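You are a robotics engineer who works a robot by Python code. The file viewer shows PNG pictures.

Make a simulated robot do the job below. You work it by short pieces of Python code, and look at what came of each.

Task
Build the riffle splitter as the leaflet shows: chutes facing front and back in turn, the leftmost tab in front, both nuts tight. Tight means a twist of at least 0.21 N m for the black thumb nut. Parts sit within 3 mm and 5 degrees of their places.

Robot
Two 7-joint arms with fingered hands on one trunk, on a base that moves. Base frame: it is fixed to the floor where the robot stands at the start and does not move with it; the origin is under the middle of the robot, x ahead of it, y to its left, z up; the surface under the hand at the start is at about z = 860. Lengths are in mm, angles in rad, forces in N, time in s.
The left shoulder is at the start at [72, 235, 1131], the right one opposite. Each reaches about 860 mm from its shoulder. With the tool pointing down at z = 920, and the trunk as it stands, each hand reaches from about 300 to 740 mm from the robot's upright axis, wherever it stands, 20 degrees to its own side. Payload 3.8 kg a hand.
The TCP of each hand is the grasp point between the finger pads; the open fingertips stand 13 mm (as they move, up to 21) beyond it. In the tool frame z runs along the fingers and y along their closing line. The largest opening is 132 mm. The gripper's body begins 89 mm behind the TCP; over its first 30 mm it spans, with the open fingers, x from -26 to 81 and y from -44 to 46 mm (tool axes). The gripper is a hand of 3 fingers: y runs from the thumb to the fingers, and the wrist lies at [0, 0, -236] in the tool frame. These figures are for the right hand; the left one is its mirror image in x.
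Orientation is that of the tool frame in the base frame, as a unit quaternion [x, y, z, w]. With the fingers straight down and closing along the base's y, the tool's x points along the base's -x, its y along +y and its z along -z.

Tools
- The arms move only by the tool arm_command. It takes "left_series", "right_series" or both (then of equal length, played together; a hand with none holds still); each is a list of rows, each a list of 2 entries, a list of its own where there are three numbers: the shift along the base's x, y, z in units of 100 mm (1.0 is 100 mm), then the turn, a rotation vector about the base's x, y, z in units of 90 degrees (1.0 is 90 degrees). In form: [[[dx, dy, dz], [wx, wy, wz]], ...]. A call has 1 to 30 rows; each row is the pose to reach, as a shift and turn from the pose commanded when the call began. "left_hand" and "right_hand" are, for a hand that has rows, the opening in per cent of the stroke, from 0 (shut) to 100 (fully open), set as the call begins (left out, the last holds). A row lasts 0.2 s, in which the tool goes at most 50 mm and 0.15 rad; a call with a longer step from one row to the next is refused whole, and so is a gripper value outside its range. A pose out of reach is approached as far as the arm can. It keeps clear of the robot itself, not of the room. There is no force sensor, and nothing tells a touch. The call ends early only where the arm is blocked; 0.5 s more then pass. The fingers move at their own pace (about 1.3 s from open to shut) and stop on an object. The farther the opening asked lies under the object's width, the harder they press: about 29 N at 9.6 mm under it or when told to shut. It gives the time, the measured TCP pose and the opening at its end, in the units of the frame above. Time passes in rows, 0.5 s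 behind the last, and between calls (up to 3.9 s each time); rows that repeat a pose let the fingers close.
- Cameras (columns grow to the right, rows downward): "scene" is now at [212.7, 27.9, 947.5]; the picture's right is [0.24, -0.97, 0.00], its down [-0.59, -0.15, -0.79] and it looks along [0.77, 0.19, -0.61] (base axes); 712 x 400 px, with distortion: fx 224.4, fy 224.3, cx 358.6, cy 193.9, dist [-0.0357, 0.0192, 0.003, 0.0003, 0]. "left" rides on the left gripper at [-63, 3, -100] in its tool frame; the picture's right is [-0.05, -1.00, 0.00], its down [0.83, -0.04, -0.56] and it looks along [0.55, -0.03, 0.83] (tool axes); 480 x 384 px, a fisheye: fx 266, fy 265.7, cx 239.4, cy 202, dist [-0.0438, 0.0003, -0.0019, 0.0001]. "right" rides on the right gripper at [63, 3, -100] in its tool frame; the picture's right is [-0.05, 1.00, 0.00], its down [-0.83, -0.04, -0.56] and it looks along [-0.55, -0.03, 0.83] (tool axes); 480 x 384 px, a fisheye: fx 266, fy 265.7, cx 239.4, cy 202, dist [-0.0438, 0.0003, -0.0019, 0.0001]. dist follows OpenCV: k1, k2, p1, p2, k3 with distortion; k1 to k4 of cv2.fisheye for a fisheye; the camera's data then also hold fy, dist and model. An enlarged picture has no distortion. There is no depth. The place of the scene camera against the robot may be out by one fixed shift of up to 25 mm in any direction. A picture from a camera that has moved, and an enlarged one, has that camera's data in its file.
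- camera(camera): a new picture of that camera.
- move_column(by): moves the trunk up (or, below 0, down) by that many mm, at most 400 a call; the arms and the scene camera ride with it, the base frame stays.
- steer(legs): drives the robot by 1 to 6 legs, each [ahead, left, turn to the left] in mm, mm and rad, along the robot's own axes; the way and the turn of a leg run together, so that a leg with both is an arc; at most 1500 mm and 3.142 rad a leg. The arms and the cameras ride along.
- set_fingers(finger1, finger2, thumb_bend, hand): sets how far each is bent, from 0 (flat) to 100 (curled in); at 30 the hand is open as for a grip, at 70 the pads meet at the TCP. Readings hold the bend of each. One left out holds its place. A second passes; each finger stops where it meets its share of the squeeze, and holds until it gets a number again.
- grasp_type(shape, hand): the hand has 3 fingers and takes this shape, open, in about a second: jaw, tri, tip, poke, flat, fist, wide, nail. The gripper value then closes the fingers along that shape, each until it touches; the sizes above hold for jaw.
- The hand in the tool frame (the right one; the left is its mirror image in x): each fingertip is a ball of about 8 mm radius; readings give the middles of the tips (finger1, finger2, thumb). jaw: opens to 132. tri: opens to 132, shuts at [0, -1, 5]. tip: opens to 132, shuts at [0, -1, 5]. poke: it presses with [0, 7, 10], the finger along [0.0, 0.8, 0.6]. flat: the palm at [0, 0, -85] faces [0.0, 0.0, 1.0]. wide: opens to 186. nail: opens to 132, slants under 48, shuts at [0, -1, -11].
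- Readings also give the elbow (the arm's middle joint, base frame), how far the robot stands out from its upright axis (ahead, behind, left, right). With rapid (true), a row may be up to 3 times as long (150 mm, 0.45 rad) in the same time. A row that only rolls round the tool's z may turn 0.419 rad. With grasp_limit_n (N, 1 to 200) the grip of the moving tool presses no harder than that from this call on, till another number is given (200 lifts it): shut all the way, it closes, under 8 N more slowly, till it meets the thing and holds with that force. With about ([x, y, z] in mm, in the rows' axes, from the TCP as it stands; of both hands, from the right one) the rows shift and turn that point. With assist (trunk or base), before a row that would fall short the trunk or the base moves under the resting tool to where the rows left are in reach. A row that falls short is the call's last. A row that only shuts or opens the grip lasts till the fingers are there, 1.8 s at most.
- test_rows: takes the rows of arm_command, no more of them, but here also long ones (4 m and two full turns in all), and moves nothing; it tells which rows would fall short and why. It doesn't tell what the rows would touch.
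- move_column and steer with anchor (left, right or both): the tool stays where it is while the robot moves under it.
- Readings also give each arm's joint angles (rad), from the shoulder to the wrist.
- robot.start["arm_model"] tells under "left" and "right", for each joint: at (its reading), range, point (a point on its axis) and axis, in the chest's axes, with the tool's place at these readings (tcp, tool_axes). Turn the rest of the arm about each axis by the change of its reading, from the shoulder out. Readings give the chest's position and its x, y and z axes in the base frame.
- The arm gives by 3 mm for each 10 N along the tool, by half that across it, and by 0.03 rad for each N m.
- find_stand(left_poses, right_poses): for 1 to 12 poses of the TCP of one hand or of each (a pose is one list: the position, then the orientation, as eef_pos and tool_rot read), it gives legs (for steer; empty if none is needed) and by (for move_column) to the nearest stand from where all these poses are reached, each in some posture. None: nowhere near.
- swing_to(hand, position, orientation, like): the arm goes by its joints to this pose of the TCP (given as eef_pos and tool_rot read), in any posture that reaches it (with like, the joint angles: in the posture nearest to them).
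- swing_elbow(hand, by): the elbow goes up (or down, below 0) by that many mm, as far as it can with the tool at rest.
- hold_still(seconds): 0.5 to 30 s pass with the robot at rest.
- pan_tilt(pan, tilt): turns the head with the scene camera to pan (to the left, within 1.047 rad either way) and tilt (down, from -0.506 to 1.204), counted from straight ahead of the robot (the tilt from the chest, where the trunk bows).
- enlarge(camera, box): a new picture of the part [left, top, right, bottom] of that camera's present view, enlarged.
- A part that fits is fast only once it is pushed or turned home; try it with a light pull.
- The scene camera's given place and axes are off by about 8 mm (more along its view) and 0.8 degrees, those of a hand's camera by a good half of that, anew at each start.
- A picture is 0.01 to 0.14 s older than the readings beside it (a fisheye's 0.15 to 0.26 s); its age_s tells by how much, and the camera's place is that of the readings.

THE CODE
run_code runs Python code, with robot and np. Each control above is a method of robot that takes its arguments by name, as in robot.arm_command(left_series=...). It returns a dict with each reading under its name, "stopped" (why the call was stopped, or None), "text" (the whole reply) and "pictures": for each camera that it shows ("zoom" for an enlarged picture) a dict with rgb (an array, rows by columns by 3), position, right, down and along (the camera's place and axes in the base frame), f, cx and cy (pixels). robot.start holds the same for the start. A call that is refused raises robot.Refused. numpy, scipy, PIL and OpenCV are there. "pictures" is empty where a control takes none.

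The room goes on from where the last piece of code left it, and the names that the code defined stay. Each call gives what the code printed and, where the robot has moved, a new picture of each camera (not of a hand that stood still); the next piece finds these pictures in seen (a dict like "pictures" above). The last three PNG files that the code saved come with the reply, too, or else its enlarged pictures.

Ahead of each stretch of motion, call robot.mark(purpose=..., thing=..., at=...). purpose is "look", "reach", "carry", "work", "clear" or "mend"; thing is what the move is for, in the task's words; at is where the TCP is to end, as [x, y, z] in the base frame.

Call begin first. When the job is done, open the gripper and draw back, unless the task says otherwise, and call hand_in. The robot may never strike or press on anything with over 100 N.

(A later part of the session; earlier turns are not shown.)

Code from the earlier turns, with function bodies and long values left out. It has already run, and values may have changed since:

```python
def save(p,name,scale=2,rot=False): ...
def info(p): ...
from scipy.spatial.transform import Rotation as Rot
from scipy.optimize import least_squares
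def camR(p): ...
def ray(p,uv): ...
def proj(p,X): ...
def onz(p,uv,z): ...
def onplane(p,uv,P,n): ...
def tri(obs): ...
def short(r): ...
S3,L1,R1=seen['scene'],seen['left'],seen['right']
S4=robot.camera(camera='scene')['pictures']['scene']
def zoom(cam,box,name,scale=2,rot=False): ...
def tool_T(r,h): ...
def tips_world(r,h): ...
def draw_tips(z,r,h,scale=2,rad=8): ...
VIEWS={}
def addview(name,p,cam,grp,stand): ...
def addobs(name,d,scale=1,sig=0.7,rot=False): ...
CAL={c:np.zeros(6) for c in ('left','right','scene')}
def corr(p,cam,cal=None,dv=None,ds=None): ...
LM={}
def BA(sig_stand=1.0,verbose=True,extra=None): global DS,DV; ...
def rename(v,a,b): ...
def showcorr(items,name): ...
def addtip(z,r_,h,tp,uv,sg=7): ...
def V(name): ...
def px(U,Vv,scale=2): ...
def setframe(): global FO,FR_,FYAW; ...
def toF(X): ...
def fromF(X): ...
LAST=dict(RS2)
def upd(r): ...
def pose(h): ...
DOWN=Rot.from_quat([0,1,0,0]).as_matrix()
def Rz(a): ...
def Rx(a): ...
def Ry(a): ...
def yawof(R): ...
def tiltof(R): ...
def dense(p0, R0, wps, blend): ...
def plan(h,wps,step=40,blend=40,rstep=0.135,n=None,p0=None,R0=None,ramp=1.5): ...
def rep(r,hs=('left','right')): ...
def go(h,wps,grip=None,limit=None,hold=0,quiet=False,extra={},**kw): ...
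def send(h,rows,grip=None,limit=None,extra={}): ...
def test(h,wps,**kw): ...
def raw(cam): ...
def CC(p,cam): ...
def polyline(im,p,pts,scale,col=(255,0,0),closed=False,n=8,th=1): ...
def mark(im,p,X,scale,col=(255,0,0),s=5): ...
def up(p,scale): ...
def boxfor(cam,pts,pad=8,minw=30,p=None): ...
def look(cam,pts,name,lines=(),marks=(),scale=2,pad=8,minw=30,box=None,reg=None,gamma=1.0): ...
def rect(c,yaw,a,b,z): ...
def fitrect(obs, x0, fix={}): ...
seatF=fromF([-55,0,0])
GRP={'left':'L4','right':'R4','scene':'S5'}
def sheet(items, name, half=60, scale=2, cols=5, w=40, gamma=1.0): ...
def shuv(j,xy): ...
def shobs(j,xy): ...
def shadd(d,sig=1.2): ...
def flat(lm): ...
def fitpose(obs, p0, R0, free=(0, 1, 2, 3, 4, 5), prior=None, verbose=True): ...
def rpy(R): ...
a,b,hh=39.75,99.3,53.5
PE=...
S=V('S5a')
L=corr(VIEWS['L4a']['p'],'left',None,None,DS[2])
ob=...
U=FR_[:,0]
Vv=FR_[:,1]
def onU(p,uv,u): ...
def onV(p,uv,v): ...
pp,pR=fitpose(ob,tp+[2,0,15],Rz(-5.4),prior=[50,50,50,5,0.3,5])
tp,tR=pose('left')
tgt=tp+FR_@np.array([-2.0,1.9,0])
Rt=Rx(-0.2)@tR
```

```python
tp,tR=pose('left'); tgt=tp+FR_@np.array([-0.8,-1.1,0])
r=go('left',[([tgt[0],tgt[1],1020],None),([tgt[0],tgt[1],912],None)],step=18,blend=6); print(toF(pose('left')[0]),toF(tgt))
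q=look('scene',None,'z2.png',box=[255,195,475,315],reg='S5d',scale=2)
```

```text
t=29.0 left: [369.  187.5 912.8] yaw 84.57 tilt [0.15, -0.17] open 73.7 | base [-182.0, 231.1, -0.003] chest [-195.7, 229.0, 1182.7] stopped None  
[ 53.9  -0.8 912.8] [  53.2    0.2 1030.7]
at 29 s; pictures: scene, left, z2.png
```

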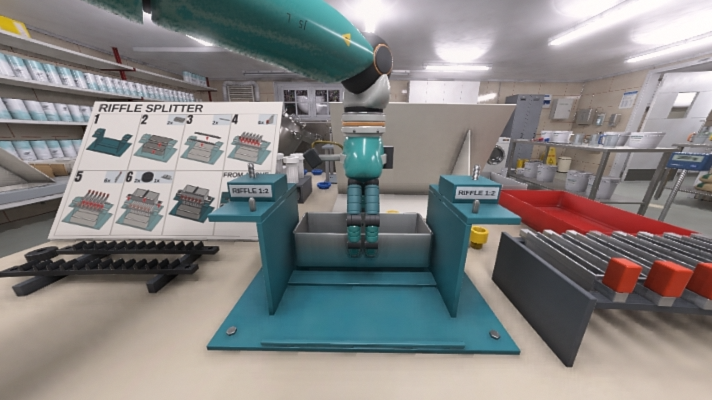

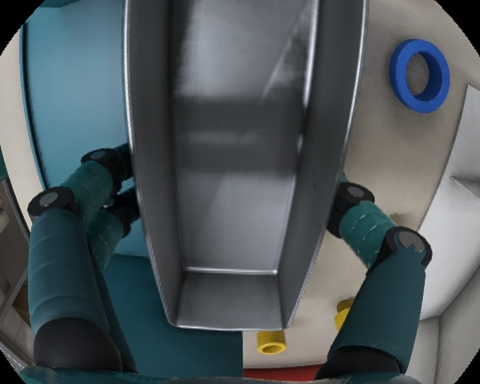

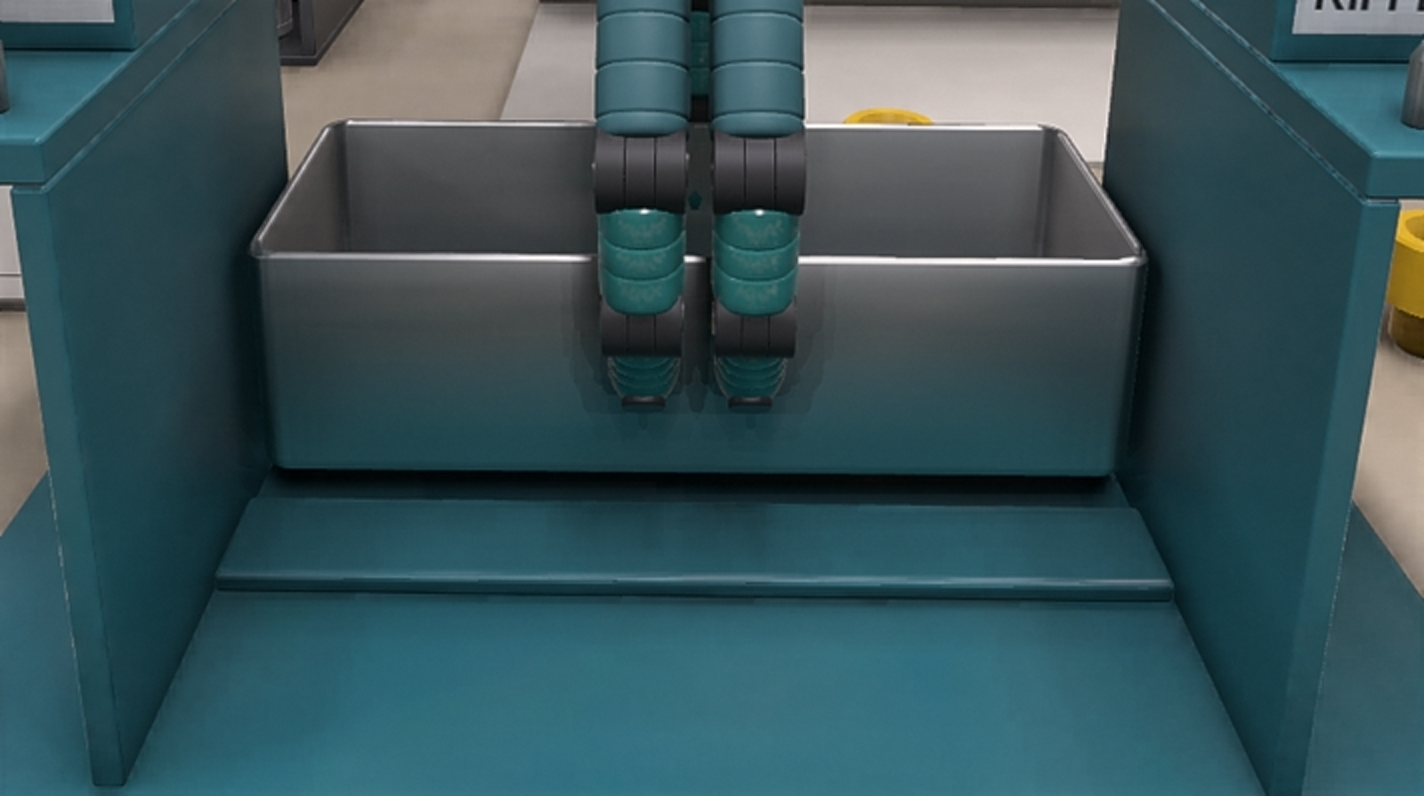

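```python
S=V('S5b') if 'S5' in DV else None
for nm,uv,z in [('lipF inner foot',(700,329),864),('lipF top far',(700,318),868),('rib far top',(700,433),868),('rib near top',(700,480),868),('rib near foot',(700,490),864),('lipN inner top',(700,699),868),('lipN outer foot',(700,728),864),('plate near top',(700,736),864),('plate near foot',(700,749),858)]: print(nm,toF(onz(S,px(*uv),z)))
print('wall foot',onV(S,px(357,601),101.5),onV(S,px(1044,610),-101.5),onV(S,px(467,368),101.5),'rib',onV(S,px(416,478),101.5),onV(S,px(433,430),101.5),'lip',onV(S,px(489,319),101),onV(S,px(312,697),101),'plate',onV(S,px(97,724),154.3),onV(S,px(100,738),154.3))
S=CC(VIEWS['S5d']['p'],'scene')
ob=[(S,px(259,290))+PE['vNL'],(S,px(271,450))+PE['vNL'],(S,px(1144,290))+PE['vNR'],(S,px(1116,455))+PE['vNR'],(S,px(400,121))+PE['far'],(S,px(1000,125))+PE['far'],(S,px(300,160))+PE['left'],(S,px(1100,177))+PE['right'],(S,px(350,469))+PE['botN'],(S,px(1050,477))+PE['botN'],
   (S,px(350,256))+PE['near'][:2]+(0,),(S,px(1050,262))+PE['near'][:2]+(0,)]
tp,tR=pose('left'); pp,pR=fitpose(ob,tp+[2,0,18],Rz(-5.4),prior=[50,50,50,5,0.5,5]); print(toF(pp),rpy(pR),'in hand',(pp-tp)@tR)
```

```text
lipF inner foot [ 97.9  -0.1 864. ]
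lipF top far [101.2  -0.1 868. ]
rib far top [ 13.5   0.2 868. ]
rib near top [-12.8   0.4 868. ]
rib near foot [-13.1   0.3 864. ]
lipN inner top [-96.3   0.7 868. ]
lipN outer foot [-101.     0.7  864. ]
plate near top [-103.1    0.7  864. ]
plate near foot [-101.9    0.6  858. ]
wall foot [-65.4 101.5 866.7] [ -62.7 -101.5  863.7] [ 61.3 101.5 864.8] rib [-10.  101.5 865.2] [ 11.9 101.5 869.2] lip [101.2 101.  866.3] [-97.2 101.  868.1] plate [-102.2  154.3  864.1] [-102.4  154.3  859.6]
res [-1.  -0.8 -0.2 -1.9  0.1  0.6  1.   1.4  1.5  2.  -0.5 -0.6  0.  -0.  -0.1  0.1 -0.2  0.3]
[ 57.2  -0.8 927.4] [0.37, -0.04, -4.58] in hand [  0.1  -3.3 -14.6]
at 29 s; pictures: none, as the robot has not moved
```

```python
tp,tR=pose('left'); tgt=tp+FR_@np.array([-1.4,0.5,0])
r=go('left',[([tgt[0],tgt[1],909],None),([tgt[0],tgt[1],902.3],None)],step=5,blend=2); print(toF(pose('left')[0]))
q=look('scene',None,'z2.png',box=[255,195,475,315],reg='S5e',scale=2)
```

```text
t=30.1 left: [366.  188.8 903. ] yaw 84.49 tilt [0.15, -0.17] open 73.6 | base [-182.0, 231.1, -0.003] chest [-195.6, 229.1, 1182.7] stopped None  
[ 50.8   0.3 903. ]
at 30 s; pictures: scene, left, z2.png
```

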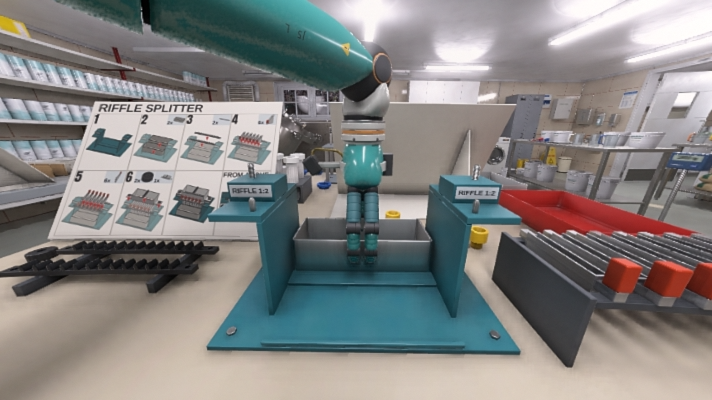

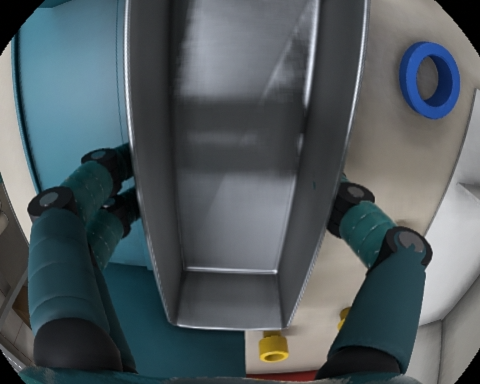

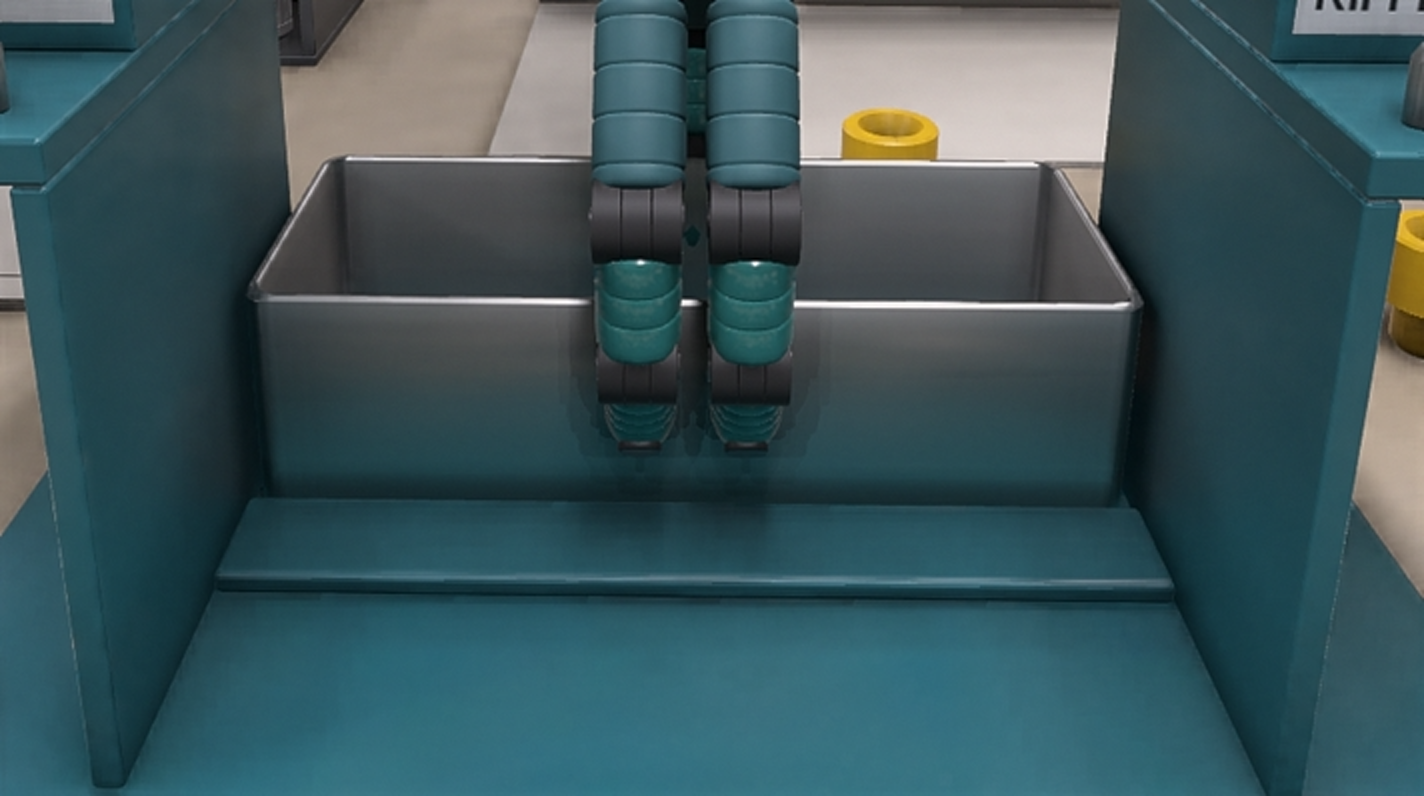

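```python
robot.mark(purpose="clear", thing="first pan", at=[330,300,1120])
r=upd(robot.arm_command(left_series=[[[0,0,0],[0,0,0]]],left_hand=74)); rep(r,('left',))
tp,tR=pose('left')
r=go('left',[([tp[0],tp[1],1070],None),([290,330,1130],None)],step=40,blend=50)
q=look('scene',None,'z2.png',box=[255,195,475,315],reg='S5f',scale=2)
```

```text
t=31.6 left: [365.9 189.5 902.2] yaw 84.57 tilt [0.15, -0.17] open 97.3 | base [-182.0, 231.1, -0.003] chest [-195.9, 229.0, 1182.7] stopped None  
t=33.9 left: [ 288.6  327.3 1129.4] yaw 84.57 tilt [0.22, -0.42] open 97.5 | base [-182.0, 231.1, -0.003] chest [-195.9, 228.9, 1182.7] stopped None
at 34 s; pictures: scene, left, z2.png
```

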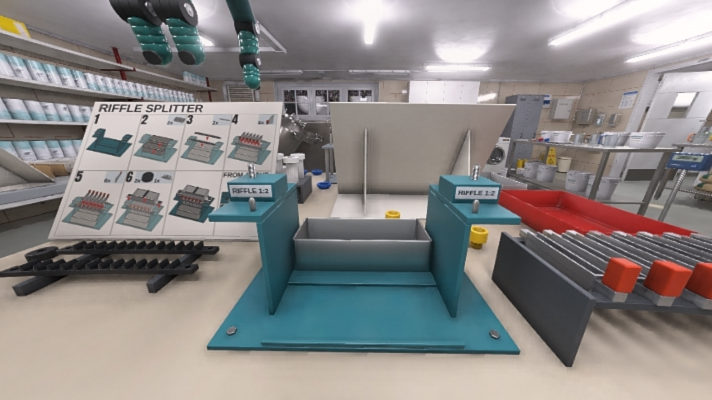

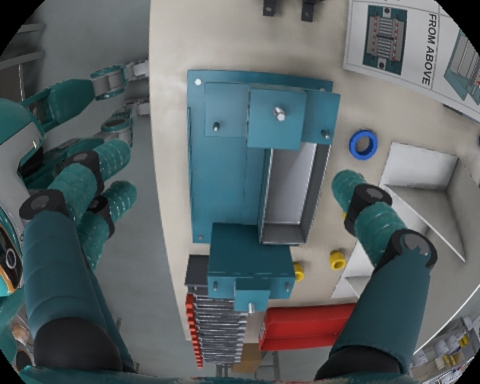

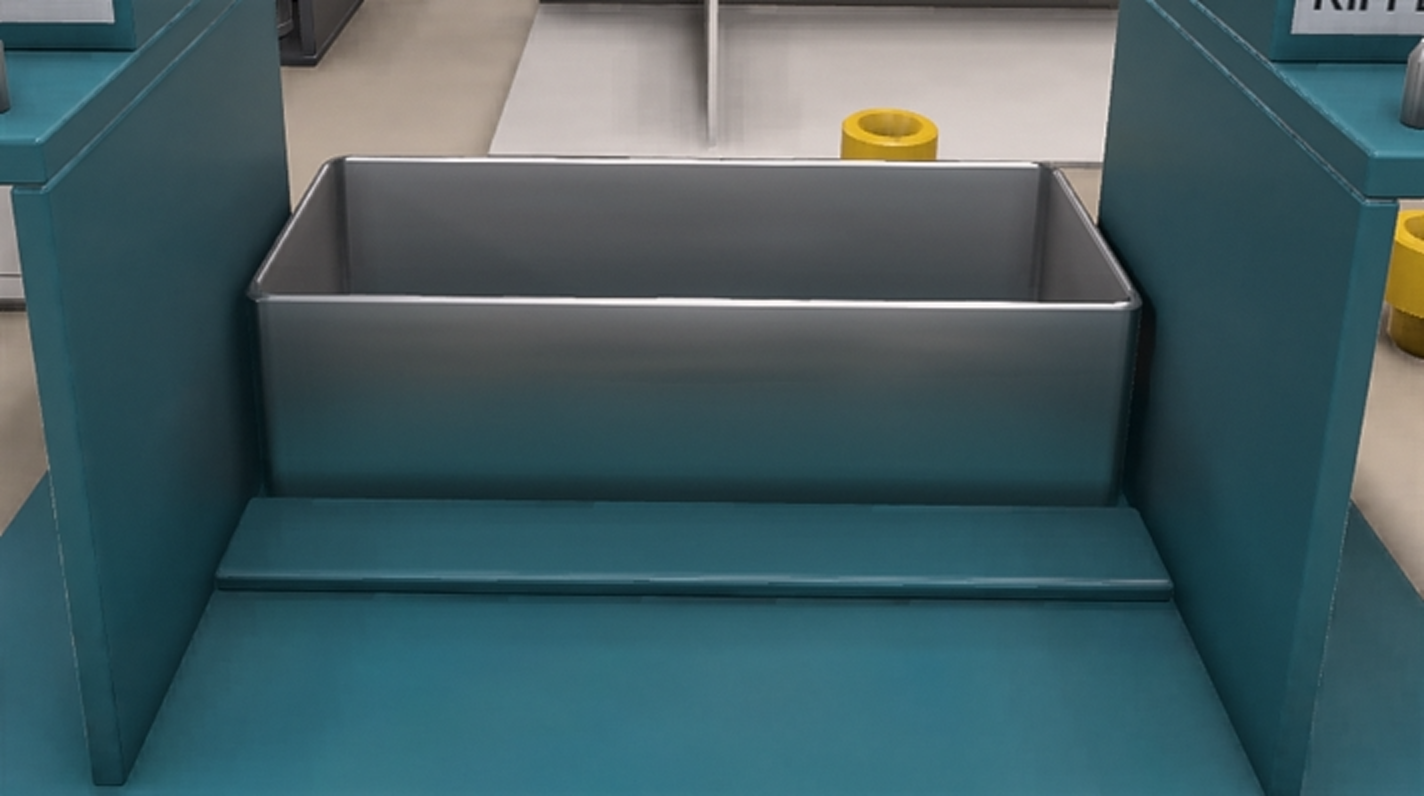

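```python
GRP['left']='L5'
seat=[fromF(p) for p in rect([55.2,0],0,79.5,198.6,918)]
q=look('left',seat,'z2.png',[seat],reg='L5a',scale=2,pad=15)
sheet([('left',k) for k in ('bNL','bNR','pNL','pFL','pNR','pFR','sL','sR','blue','y2')],'z1.png')
print('far right things', onz(corr(R1,'right'),(479-(669.5/2.5-.3),383-(220/2.5-.3)),872), [onz(corr(R1,'right'),(479-(a/2.5-.3),383-(b/2.5-.3)),z_) for a,b,z_ in ((522,311,912),(624,311,912),(624,177,912),(546,177,912),(716,131,858),(790,780,858),(1115,622,0),(1125,772,0),(1087,225,0),(1140,308,0),(1192,314,0))])
```

```text
far right things [ 794.9 -385.9  872. ] [array([ 629.6, -251.2,  912. ]), array([ 625.6, -326.9,  912. ]), array([ 812.5, -341.6,  912. ]), array([ 816.2, -267.8,  912. ]), array([1013.6, -475.6,  858. ]), array([ 294.9, -406.7,  858. ]), array([  525.4, -1629.6,     0. ]), array([  132.6, -1547.1,     0. ]), array([ 2248.3, -2627.2,     0. ]), array([ 1712.2, -2583.3,     0. ]), array([ 1735.6, -3062.7,     0. ])]
at 34 s; pictures: z2.png, z1.png
```

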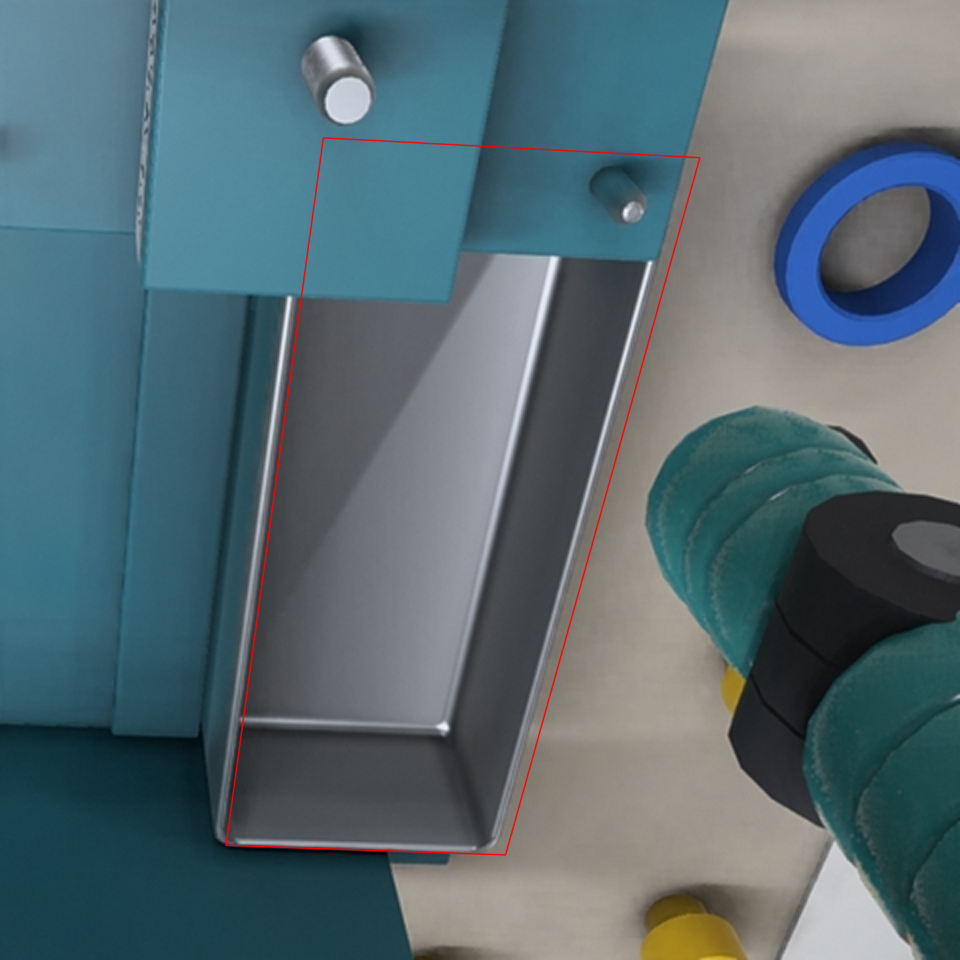

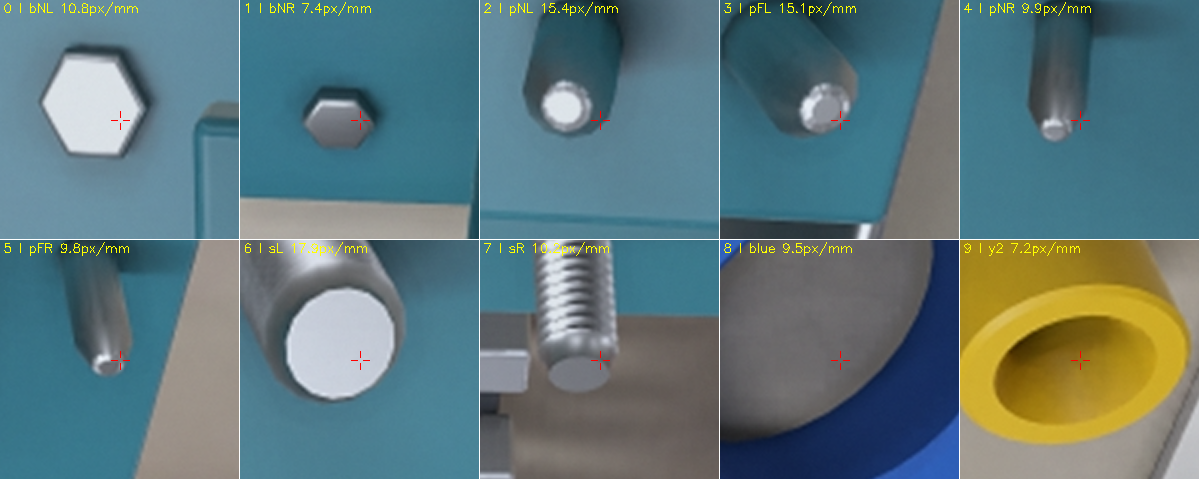

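```python
shadd({0:(93,104),1:(338,125),2:(566,106),3:(825,107),4:(1053,129),5:(106,365),6:(340,343),7:(578,374),9:(1074,370)})
s=BA(1.5,extra=flat); setframe(); print(FO,np.degrees(FYAW))
for g in DV: print(g,DV[g][:3],DV[g][3:]*1000,end=' | ')
S=V('S5f'); L=V('L5a')
ob=[(S,px(257,330))+PE['vNL'],(S,px(268,480))+PE['vNL'],(S,px(1137,330))+PE['vNR'],(S,px(1121,490))+PE['vNR'],(S,px(400,156))+PE['far'],(S,px(1000,161))+PE['far'],(S,px(298,204))+PE['left'],(S,px(1097,217))+PE['right'],
   (S,px(350,298))+PE['near'][:2]+(0,),(S,px(1050,306))+PE['near'][:2]+(0,),(L,px(285,300))+PE['near'],(L,px(217,820))+PE['near'],(L,px(655,270))+PE['far'],(L,px(503,830))+PE['far'],(L,px(260,847))+PE['right'],(L,px(470,853))+PE['right']]
pp,pR=fitpose(ob,fromF([55,0,918]),Rz(-5.4),prior=[50,50,50,5,5,5]); print(toF(pp),rpy(pR))
```

```text
left [3.1 4.1 0.9] [ 1.   6.9 -2.5] +- [0.5 0.5 0.6] [1.3 1.5 1.6]
right [-1.1 -0.4  0.4] [-2.4 -5.  -4.9] +- [0.6 0.6 0.7] [1.8 1.7 1.7]
scene [ -1.7  -4.5 -10. ] [-0.4 -8.9 -8.6] +- [1.3 2.4 0.7] [1.5 2.  1.1]
shift [  1.6   1.5 -11.5] stands {0: [-0.3, 0.2, 0.6], 1: [0.0, 0.4, -0.6], 2: [0.3, -0.6, -0.0]}
rms 0.9933230860162047 big [('R1', 'y1', [2.9, 0.1]), ('R1', 'cFR', [1.7, 0.7]), ('R1', 'y3', [3.2, 0.5]), ('sh1', 'bNL', [-1.3, 1.4]), ('sh4', 'pNR', [1.0, -1.7]), ('sh19', 'bNL', [1.5, 1.6]), ('sh27', 'y2', [-1.8, -2.0]), ('tool', 'left', [-0.8, -2.1])]
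[314.9 193.5   0. ] -5.288589085431253
L0 [ 0.9 -0.4  0.2] [-0.3 -0.6  0.4] | L1 [-0.9  0.3  0.6] [ 0.8  2.8 -0.2] | L2 [-0.3  0.1  0.1] [0.1 0.3 0.1] | L3 [-0.1  0.1 -0.1] [ 0.6 -0.1 -0.4] | L5 [ 0.6 -0.3 -0.8] [ 0.5 -0.8  0.7] | R0 [-0.  0.  0.] [0. 0. 0.] | R1 [0.  0.4 0.3] [ 2.3 -0.4  0.3] | R2 [ 0.1 -0.1  0.2] [-0.4 -0.8 -0.8] | R4 [-0.3 -0.  -0.9] [-1.4  1.5  0.5] | S0 [-0.1  0.  -0.2] [0.  0.4 0. ] | S1 [ 0.  -0.2 -0.3] [ 0.1  0.6 -0.2] | S2 [ 0.  -0.2 -0.1] [ 0.3 -0.1 -0.1] | S3 [-0.   0.1  0.4] [ 0.7 -0.4  0.1] | S4 [ 0.3 -0.   0.1] [-0.4 -0.2  0.1] | S5 [-0.2  0.3  0.1] [-0.1  0.2  0.3] | res [-1.1 -0.7 -1.1 -0.5 -0.2  0.1  0.3  0.7 -0.3 -0.2  0.5  0.6 -0.2 -0.1 -0.4 -0.6 -0.  -0.   0.   0.1 -0.   0.1]
[ 54.3  -0.4 918.8] [0.17, -0.01, -5.11]
at 34 s; pictures: none, as the robot has not moved
```

```python
robot.mark(purpose="reach", thing="second pan", at=[721,-297,897])
r=upd(robot.steer(legs=[[0,-700,0],[0,-560,1.476],[40,-560,0]])); rep(r); print(r['stands out'])
STAND=3; DS[3]=np.zeros(3); GRP={'left':'L6','right':'R6','scene':'S6'}
```

```text
t=50.8 left: [ 666.4 -386.9 1128.7] yaw 169.90 tilt [0.24, 0.09] open 97.5 | right: [1039.9 -557.1 1158.9] yaw 84.89 tilt [0.08, 0.08] open 131.9 | base [727.3, -863.2, 1.484] chest [724.0, -878.7, 1182.7] stopped None {'cut short': 'leg 2'} 
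[546.0, 280.0, 414.0, 530.0]
at 51 s; pictures: scene, right, left
```

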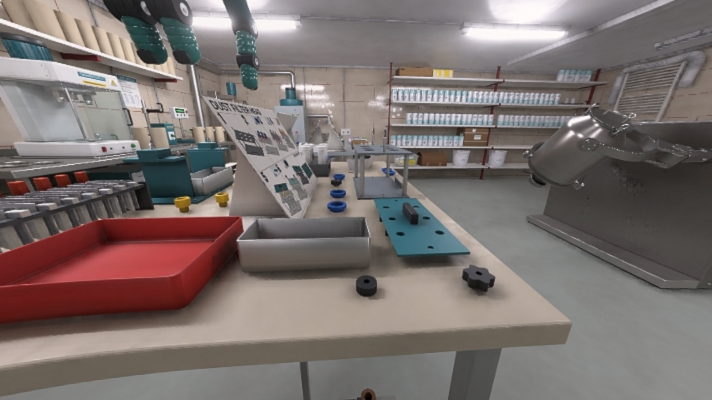

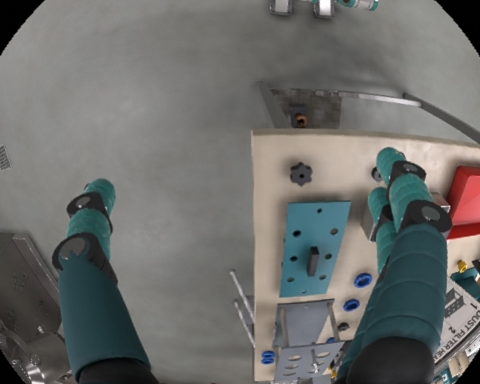

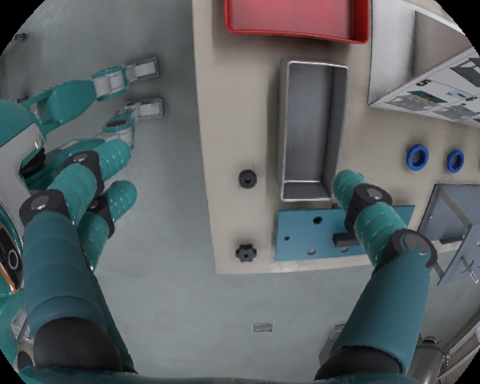

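```python
print(r['text'][-200:])
q=look('scene',None,'z1.png',box=[225,195,405,305],reg='S6a',scale=2)
q=look('scene',None,'z2.png',box=[285,130,425,215],reg='S6b',scale=2)
q=look('left',None,'z3.png',box=[215,45,375,215],reg='L6a',scale=2)
```

```text
80.0, 414.0, 530.0]
chest position: [724.0, -878.7, 1182.7]
chest axes: [[0.087, 0.9883, -0.1254], [-0.9961, 0.0877, 0.0002], [0.0112, 0.1249, 0.9921]]
head pan, tilt: [-0.089, 0.298]
cut short: leg 2
at 51 s; pictures: z1.png, z2.png, z3.png
```

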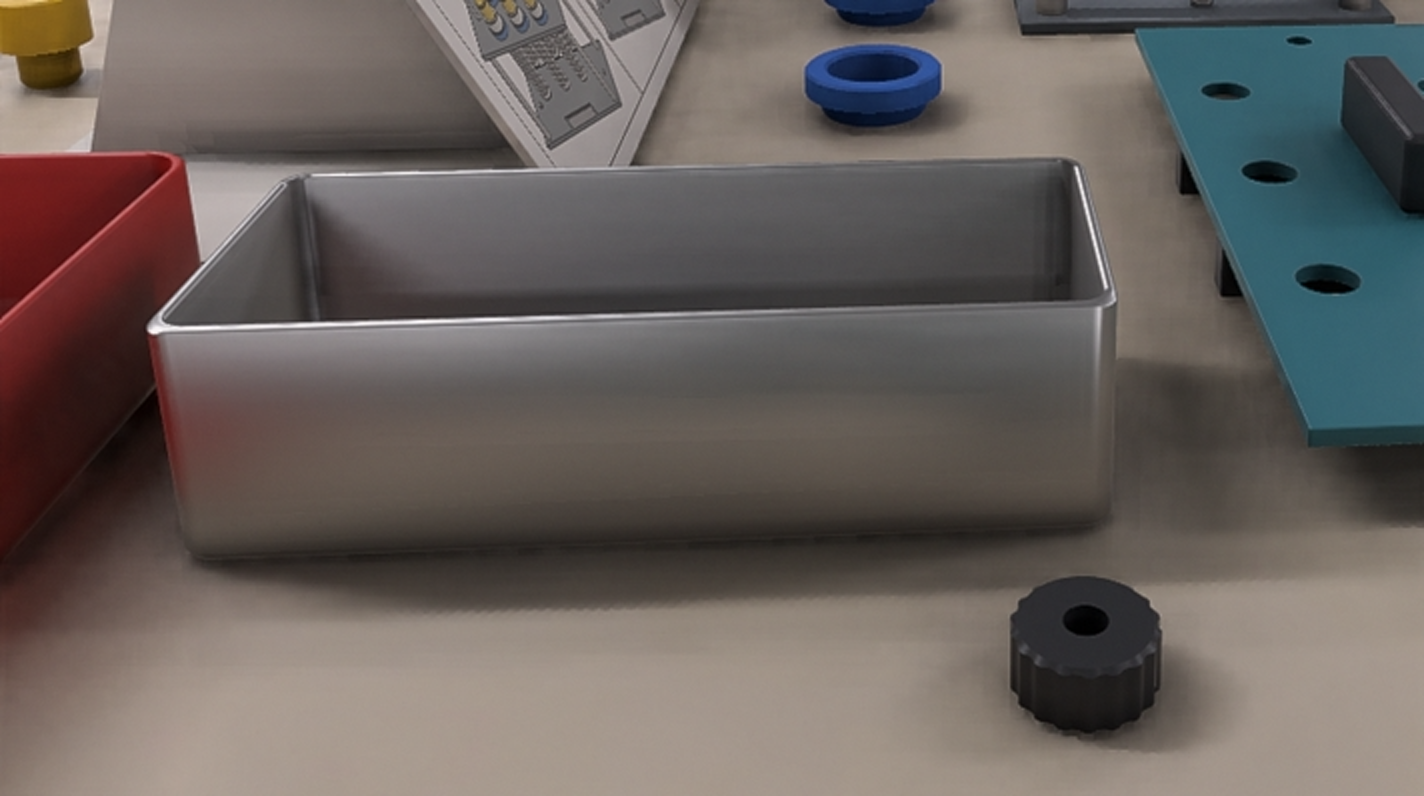

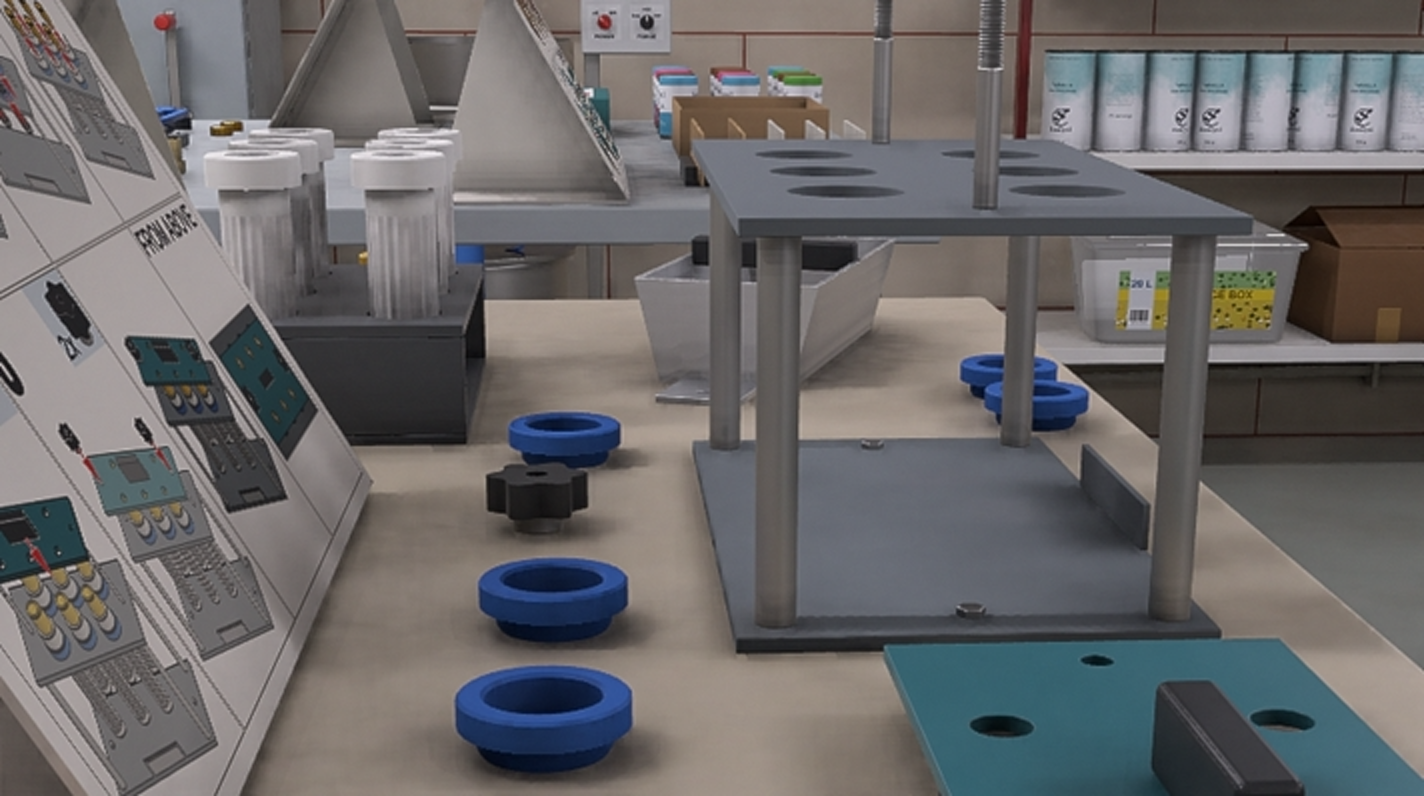

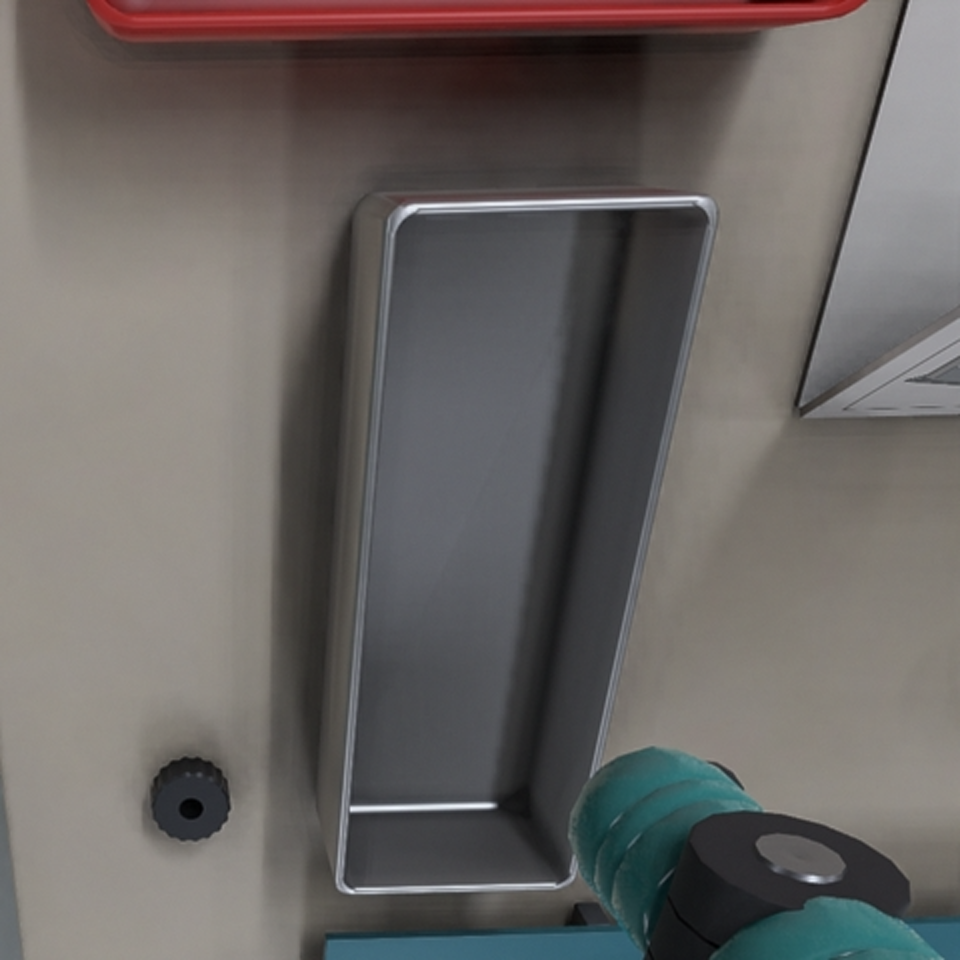

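```python
S=CC(VIEWS['S6a']['p'],'scene'); L=CC(VIEWS['L6a']['p'],'left')
nB=tri([(S,px(1085,620)),(L,px(191,809))]); print('nutB top',nB)
print('dia',np.linalg.norm(onz(S,px(1010,625),nB[0][2])-onz(S,px(1162,623),nB[0][2])),'hole',np.linalg.norm(onz(S,px(1062,620),nB[0][2])-onz(S,px(1109,620),nB[0][2])))
D=V('zL_comb'); E=V('zS_pan')
print('nutA dia',np.linalg.norm(onz(E,px(612,203),872)-onz(E,px(690,193),872)),np.linalg.norm(onz(D,px(176,398,2.5),872)-onz(D,px(228,524,2.5),872)),'hole',np.linalg.norm(onz(D,px(197,441,2.5),872)-onz(D,px(205,479,2.5),872)))
ob=[(S,px(158,400))+PE['vNL'],(S,px(183,530))+PE['vNL'],(S,px(1117,330))+PE['vNR'],(S,px(1112,500))+PE['vNR'],(S,px(350,173))+PE['far'],(S,px(1020,158))+PE['far'],(S,px(220,250))+PE['left'],(S,px(1098,225))+PE['right'],
   (S,px(250,328))+PE['near'][:2]+(0,),(S,px(1050,306))+PE['near'][:2]+(0,),(L,px(385,260))+PE['near'],(L,px(338,860))+PE['near'],(L,px(714,250))+PE['far'],(L,px(604,750))+PE['far'],(L,px(370,894))+PE['right'],(L,px(550,890))+PE['right'],(L,px(430,202))+PE['left'],(L,px(680,196))+PE['left']]
pB,RB=fitpose(ob,np.array([728,-297,913.]),Rz(87),free=(0,1,2,5)); print(pB,rpy(RB))
S=CC(VIEWS['S6b']['p'],'scene')
print('hopper flange near',onz(S,px(657,401),859),onz(S,px(725,402),859),'far foot',onz(S,px(873,332),859),'table far-left corner',onz(S,px(984,298),859),'other table',onz(S,px(700,208),900))
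```

```text
nutB top (array([ 810.1, -384.6,  870.6]), [1.4, 1.4])
dia 28.708586176291195 hole 8.899816949214243
nutA dia 29.122548994800304 28.247164677660706 hole 8.548300127097384
res [ 2.2  1.8 -0.5 -0.7 -0.8 -0.7  0.1 -1.   0.5  0.6 -0.5 -0.7  1.   0.8  1.3  1.3 -1.7 -1.8]
[ 730.7 -290.   912.4] [0.0, 0.0, 84.37]
hopper flange near [882.7 390.4 859. ] [916.3 383.2 859. ] far foot [1036.   573.3  859. ] table far-left corner [1137.7  690.7  859. ] other table [974.3 866.4 900. ]
at 51 s; pictures: none, as the robot has not moved
```

```python
def corr(p,cam,cal=None,dv=None,ds=None):
    cal=CAL if cal is None else cal
    R=camR(p); u,_,vt=np.linalg.svd(R); R=u@vt
    c=cal[cam]; pos=np.array(p['position'],float)+R@c[:3]; R2=R@Rot.from_rotvec(c[3:]).as_matrix()
    if cam=='scene':
        hd=p.get('hd',0.); s_=cal['shift']; pos=pos+np.array([np.cos(hd)*s_[0]-np.sin(hd)*s_[1],np.sin(hd)*s_[0]+np.cos(hd)*s_[1],s_[2]])
    if dv is not None: pos=pos+dv[:3]; R2=Rot.from_rotvec(dv[3:]).as_matrix()@R2
    if ds is not None:
        Rz_=Rot.from_rotvec([0,0,ds[2]]).as_matrix(); c0=np.array([300,200,0.]); pos=Rz_@(pos-c0)+c0+[ds[0],ds[1],0]; R2=Rz_@R2
    q=dict(p); q['position']=pos; q['right'],q['down'],q['along']=R2[:,0],R2[:,1],R2[:,2]; return q
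def CC(p,cam):
    p.setdefault('hd',LAST['robot x, y, heading'][2]); return corr(p,cam,None,None,DS.get(STAND))
def addview(name,p,cam,grp,stand):
    p.setdefault('hd',LAST['robot x, y, heading'][2]); VIEWS[name]=dict(p={k:v for k,v in p.items()},cam=cam,grp=grp,stand=stand)
S=CC(VIEWS['S6a']['p'],'scene')
ob=[(S,)+o[1:] if i<10 else o for i,o in enumerate(ob)]
pB,RB=fitpose(ob,np.array([728,-297,913.]),Rz(87),free=(0,1,2,5)); print(pB,rpy(RB))
pB2,RB2=fitpose(ob[10:],np.array([728,-297,912.4]),Rz(87),free=(0,1,5)); print('left only',pB2,rpy(RB2))
print('nutB',tri([(S,px(1085,620)),(L,px(191,809))]),onz(L,px(191,809),872))
c4=corr(S4,'scene'); c3=V('Z3'); c2=V('S2')
print('other board',tri([(c4,px(70,160)),(c3,px(301,66))]),tri([(c4,px(122,307)),(c3,px(268,275))]))
for zz in (880,900): print([onz(c4,px(*u),zz) for u in ((0,385),(240,325),(476,278))],onz(c2,px(303,466),zz))
print('leg',onz(c4,px(268,474),0),'bench left corner',onz(c4,px(122,578),859))
```

```text
res [ 3.   2.6 -1.6 -1.8 -1.4 -1.2  0.4 -2.3  1.   1.  -0.8 -1.3  1.1  1.1  2.4  2.4 -3.5 -3.5]
[ 728.9 -290.4  913.1] [0.0, 0.0, 84.3]
res [ 0.3  0.1  0.3  0.1 -0.1 -0.1 -0.  -0.1]
left only [ 732.5 -289.4  912.4] [0.0, 0.0, 84.39]
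nutB (array([ 808.1, -384.8,  871.7]), [2.7, 2.7]) [ 811.  -384.3  872. ]
other board (array([ 857.4, 1725.5, 1123. ]), [0.5, 0.5]) (array([ 828.6, 1751.1,  856.8]), [1.1, 1.1])
[array([ 408.8, 1219.7,  880. ]), array([ 654.5, 1268.5,  880. ]), array([1130.8, 1172.7,  880. ])] [ 249.2 1166.3  880. ]
[array([ 369.2, 1133.4,  900. ]), array([ 587.7, 1176.8,  900. ]), array([1011.5, 1091.6,  900. ])] [ 240.4 1014.1  900. ]
leg [1422.2 2490.6    0. ] bench left corner [209.9 800.2 859. ]
at 51 s; pictures: none, as the robot has not moved
```

```python
c6=CC(raw('scene'),'scene')
print('mixer',onz(c6,(527,218),0),onz(c6,(670,290),0),onz(c6,(711,288),0),'board top corner',tri([(c6,(204,97)),(V('S1'),px(960,259))]))
robot.mark(purpose="reach", thing="second pan", at=[732,-289.4,897])
r=go('left',[([732,-289.4,1010],Rz(174.4)@DOWN),([732,-289.4,945],None)],grip=77,blend=60)
GRP['left']='L7'
rim=rect([732.5,-289.4],84.39,79.5,198.6,912.4)
q=look('left',None,'z1.png',[rim],[[811,-384.3,872]],box=[90,0,380,320],reg='L7a',scale=2.5)
```

```text
mixer [3222.7 1507.     0. ] [3088.2  291.3    0. ] [3389.3  286.     0. ] board top corner (array([ 552.8, -174.5, 1121.4]), [0.0, 0.0])
t=52.9 left: [ 731.9 -289.4  945.1] yaw 174.61 tilt [0.13, 0.22] open 99.8 | base [727.3, -863.3, 1.484] chest [723.9, -878.8, 1182.7] stopped None
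at 53 s; pictures: scene, left, z1.png
```

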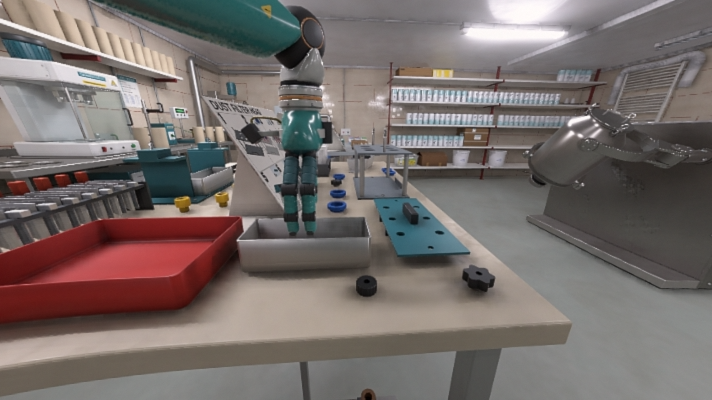

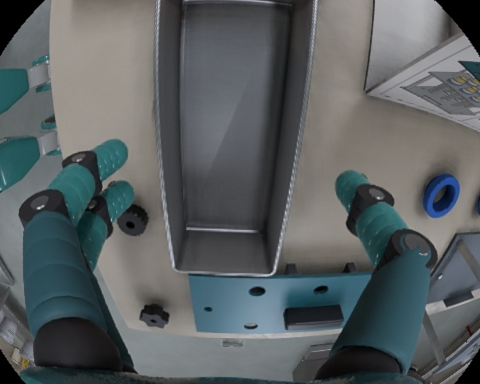

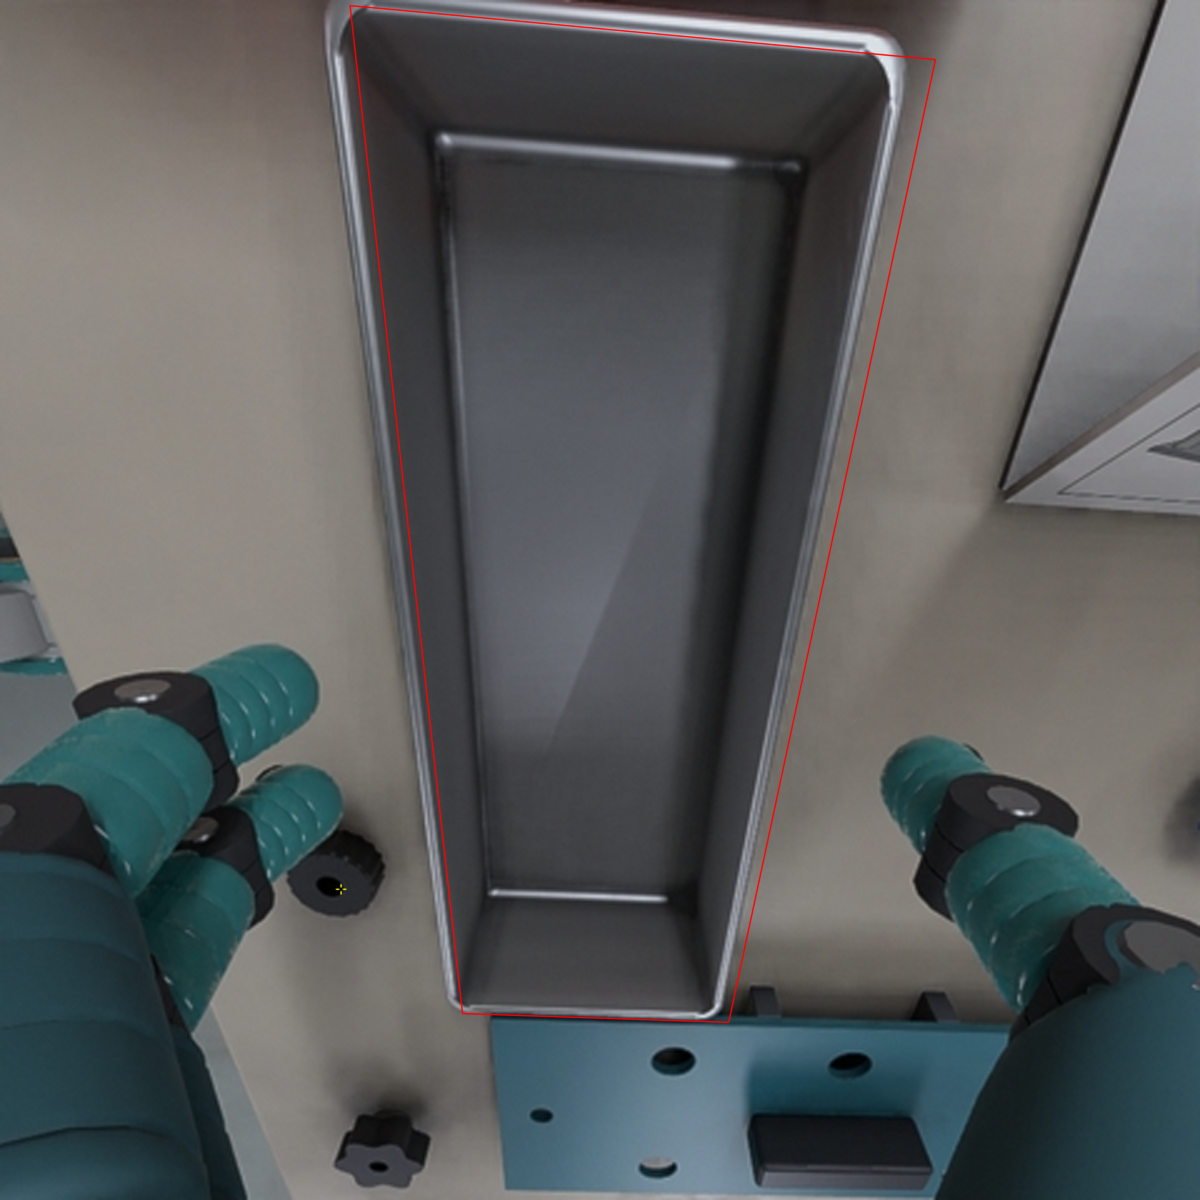

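```python
L=CC(VIEWS['L7a']['p'],'left'); P=lambda a,b: px(a,b,2.5)
ob=[(L,P(327,80))+PE['near'],(L,P(393,560))+PE['near'],(L,P(445,980))+PE['near'],(L,P(903,110))+PE['far'],(L,P(815,570))+PE['far'],(L,P(726,990))+PE['far'],(L,P(480,1013))+PE['right'],(L,P(690,1019))+PE['right'],(L,P(620,7))+PE['left'],(L,P(850,28))+PE['left']]
pB,RB=fitpose(ob,np.array([728,-297,912.4]),Rz(87),free=(0,1,2,5)); print(pB,rpy(RB))
tp,tR=pose('left'); yb=rpy(RB)[2]
tg=pB+RB@np.array([-1.0,0,0])
r=go('left',[([tg[0],tg[1],pB[2]-15],Rz(90+yb)@DOWN)],step=22)
r=upd(robot.arm_command(left_series=[[[0,0,0],[0,0,0]]],left_hand=0,grasp_limit_n=22)); rep(r,('left',)); print(r['left_fingertips'])
```

```text
res [ 0.6 -0.1  0.3 -0.   0.8  0.  -0.2 -0.4 -0.2 -0.2]
[ 730.3 -292.4  914.5] [0.0, 0.0, 84.48]
t=54.0 left: [ 729.9 -294.8  898.1] yaw 174.04 tilt [0.1, -0.35] open 99.8 | base [727.3, -863.3, 1.484] chest [723.7, -878.8, 1182.7] stopped None  
t=55.7 left: [ 730.3 -294.6  897.9] yaw 174.04 tilt [0.1, -0.35] open 73.7 | base [727.3, -863.3, 1.484] chest [723.9, -878.6, 1182.6] stopped None  
[[-12.0, 44.1, 5.4], [12.7, 42.3, 4.7], [0.2, -48.6, 4.0]]
at 56 s; pictures: scene, left
```

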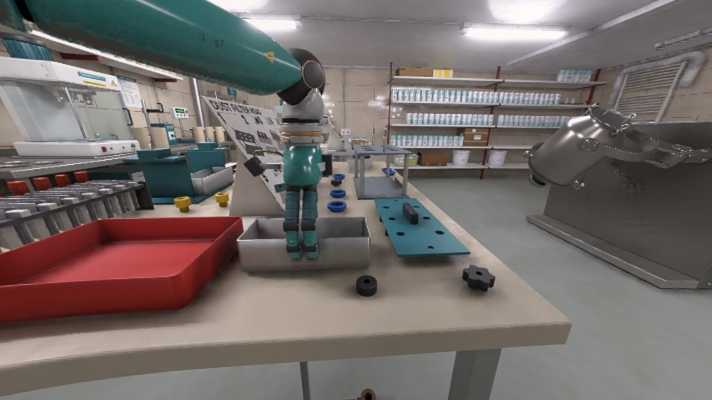

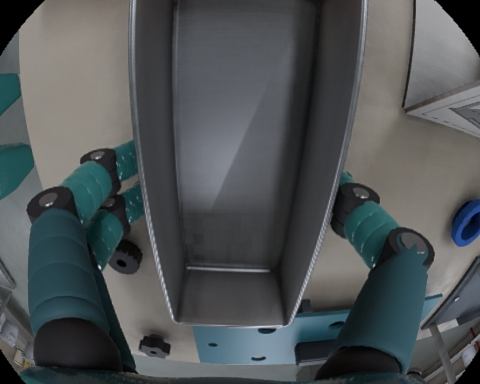

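```python
robot.mark(purpose="carry", thing="second pan", at=[float(seatF[0]),float(seatF[1]),903])
tp,tR=pose('left')
r=go('left',[([tp[0],tp[1],970],None),([765,-425,1090],Rz(169.6)@DOWN)],blend=50,step=35)
r=upd(robot.steer(legs=[[-40,560,0],[0,560,-1.484]])); rep(r)
```

```text
t=57.9 left: [ 763.  -425.7 1091.3] yaw 170.13 tilt [-0.32, 0.26] open 73.2 | base [727.3, -863.3, 1.484] chest [723.8, -878.6, 1182.7] stopped None  
t=68.3 left: [ 250.9 -474.3 1092.2] yaw 85.70 tilt [0.17, 0.32] open 72.6 | right: [ 148.4 -763.4 1160. ] yaw 0.92 tilt [-0.11, -0.12] open 131.9 | base [-191.1, -477.3, 0.019] chest [-205.2, -479.8, 1183.3] stopped None {'cut short': 'leg 2'}
at 68 s; pictures: scene, right, left
```

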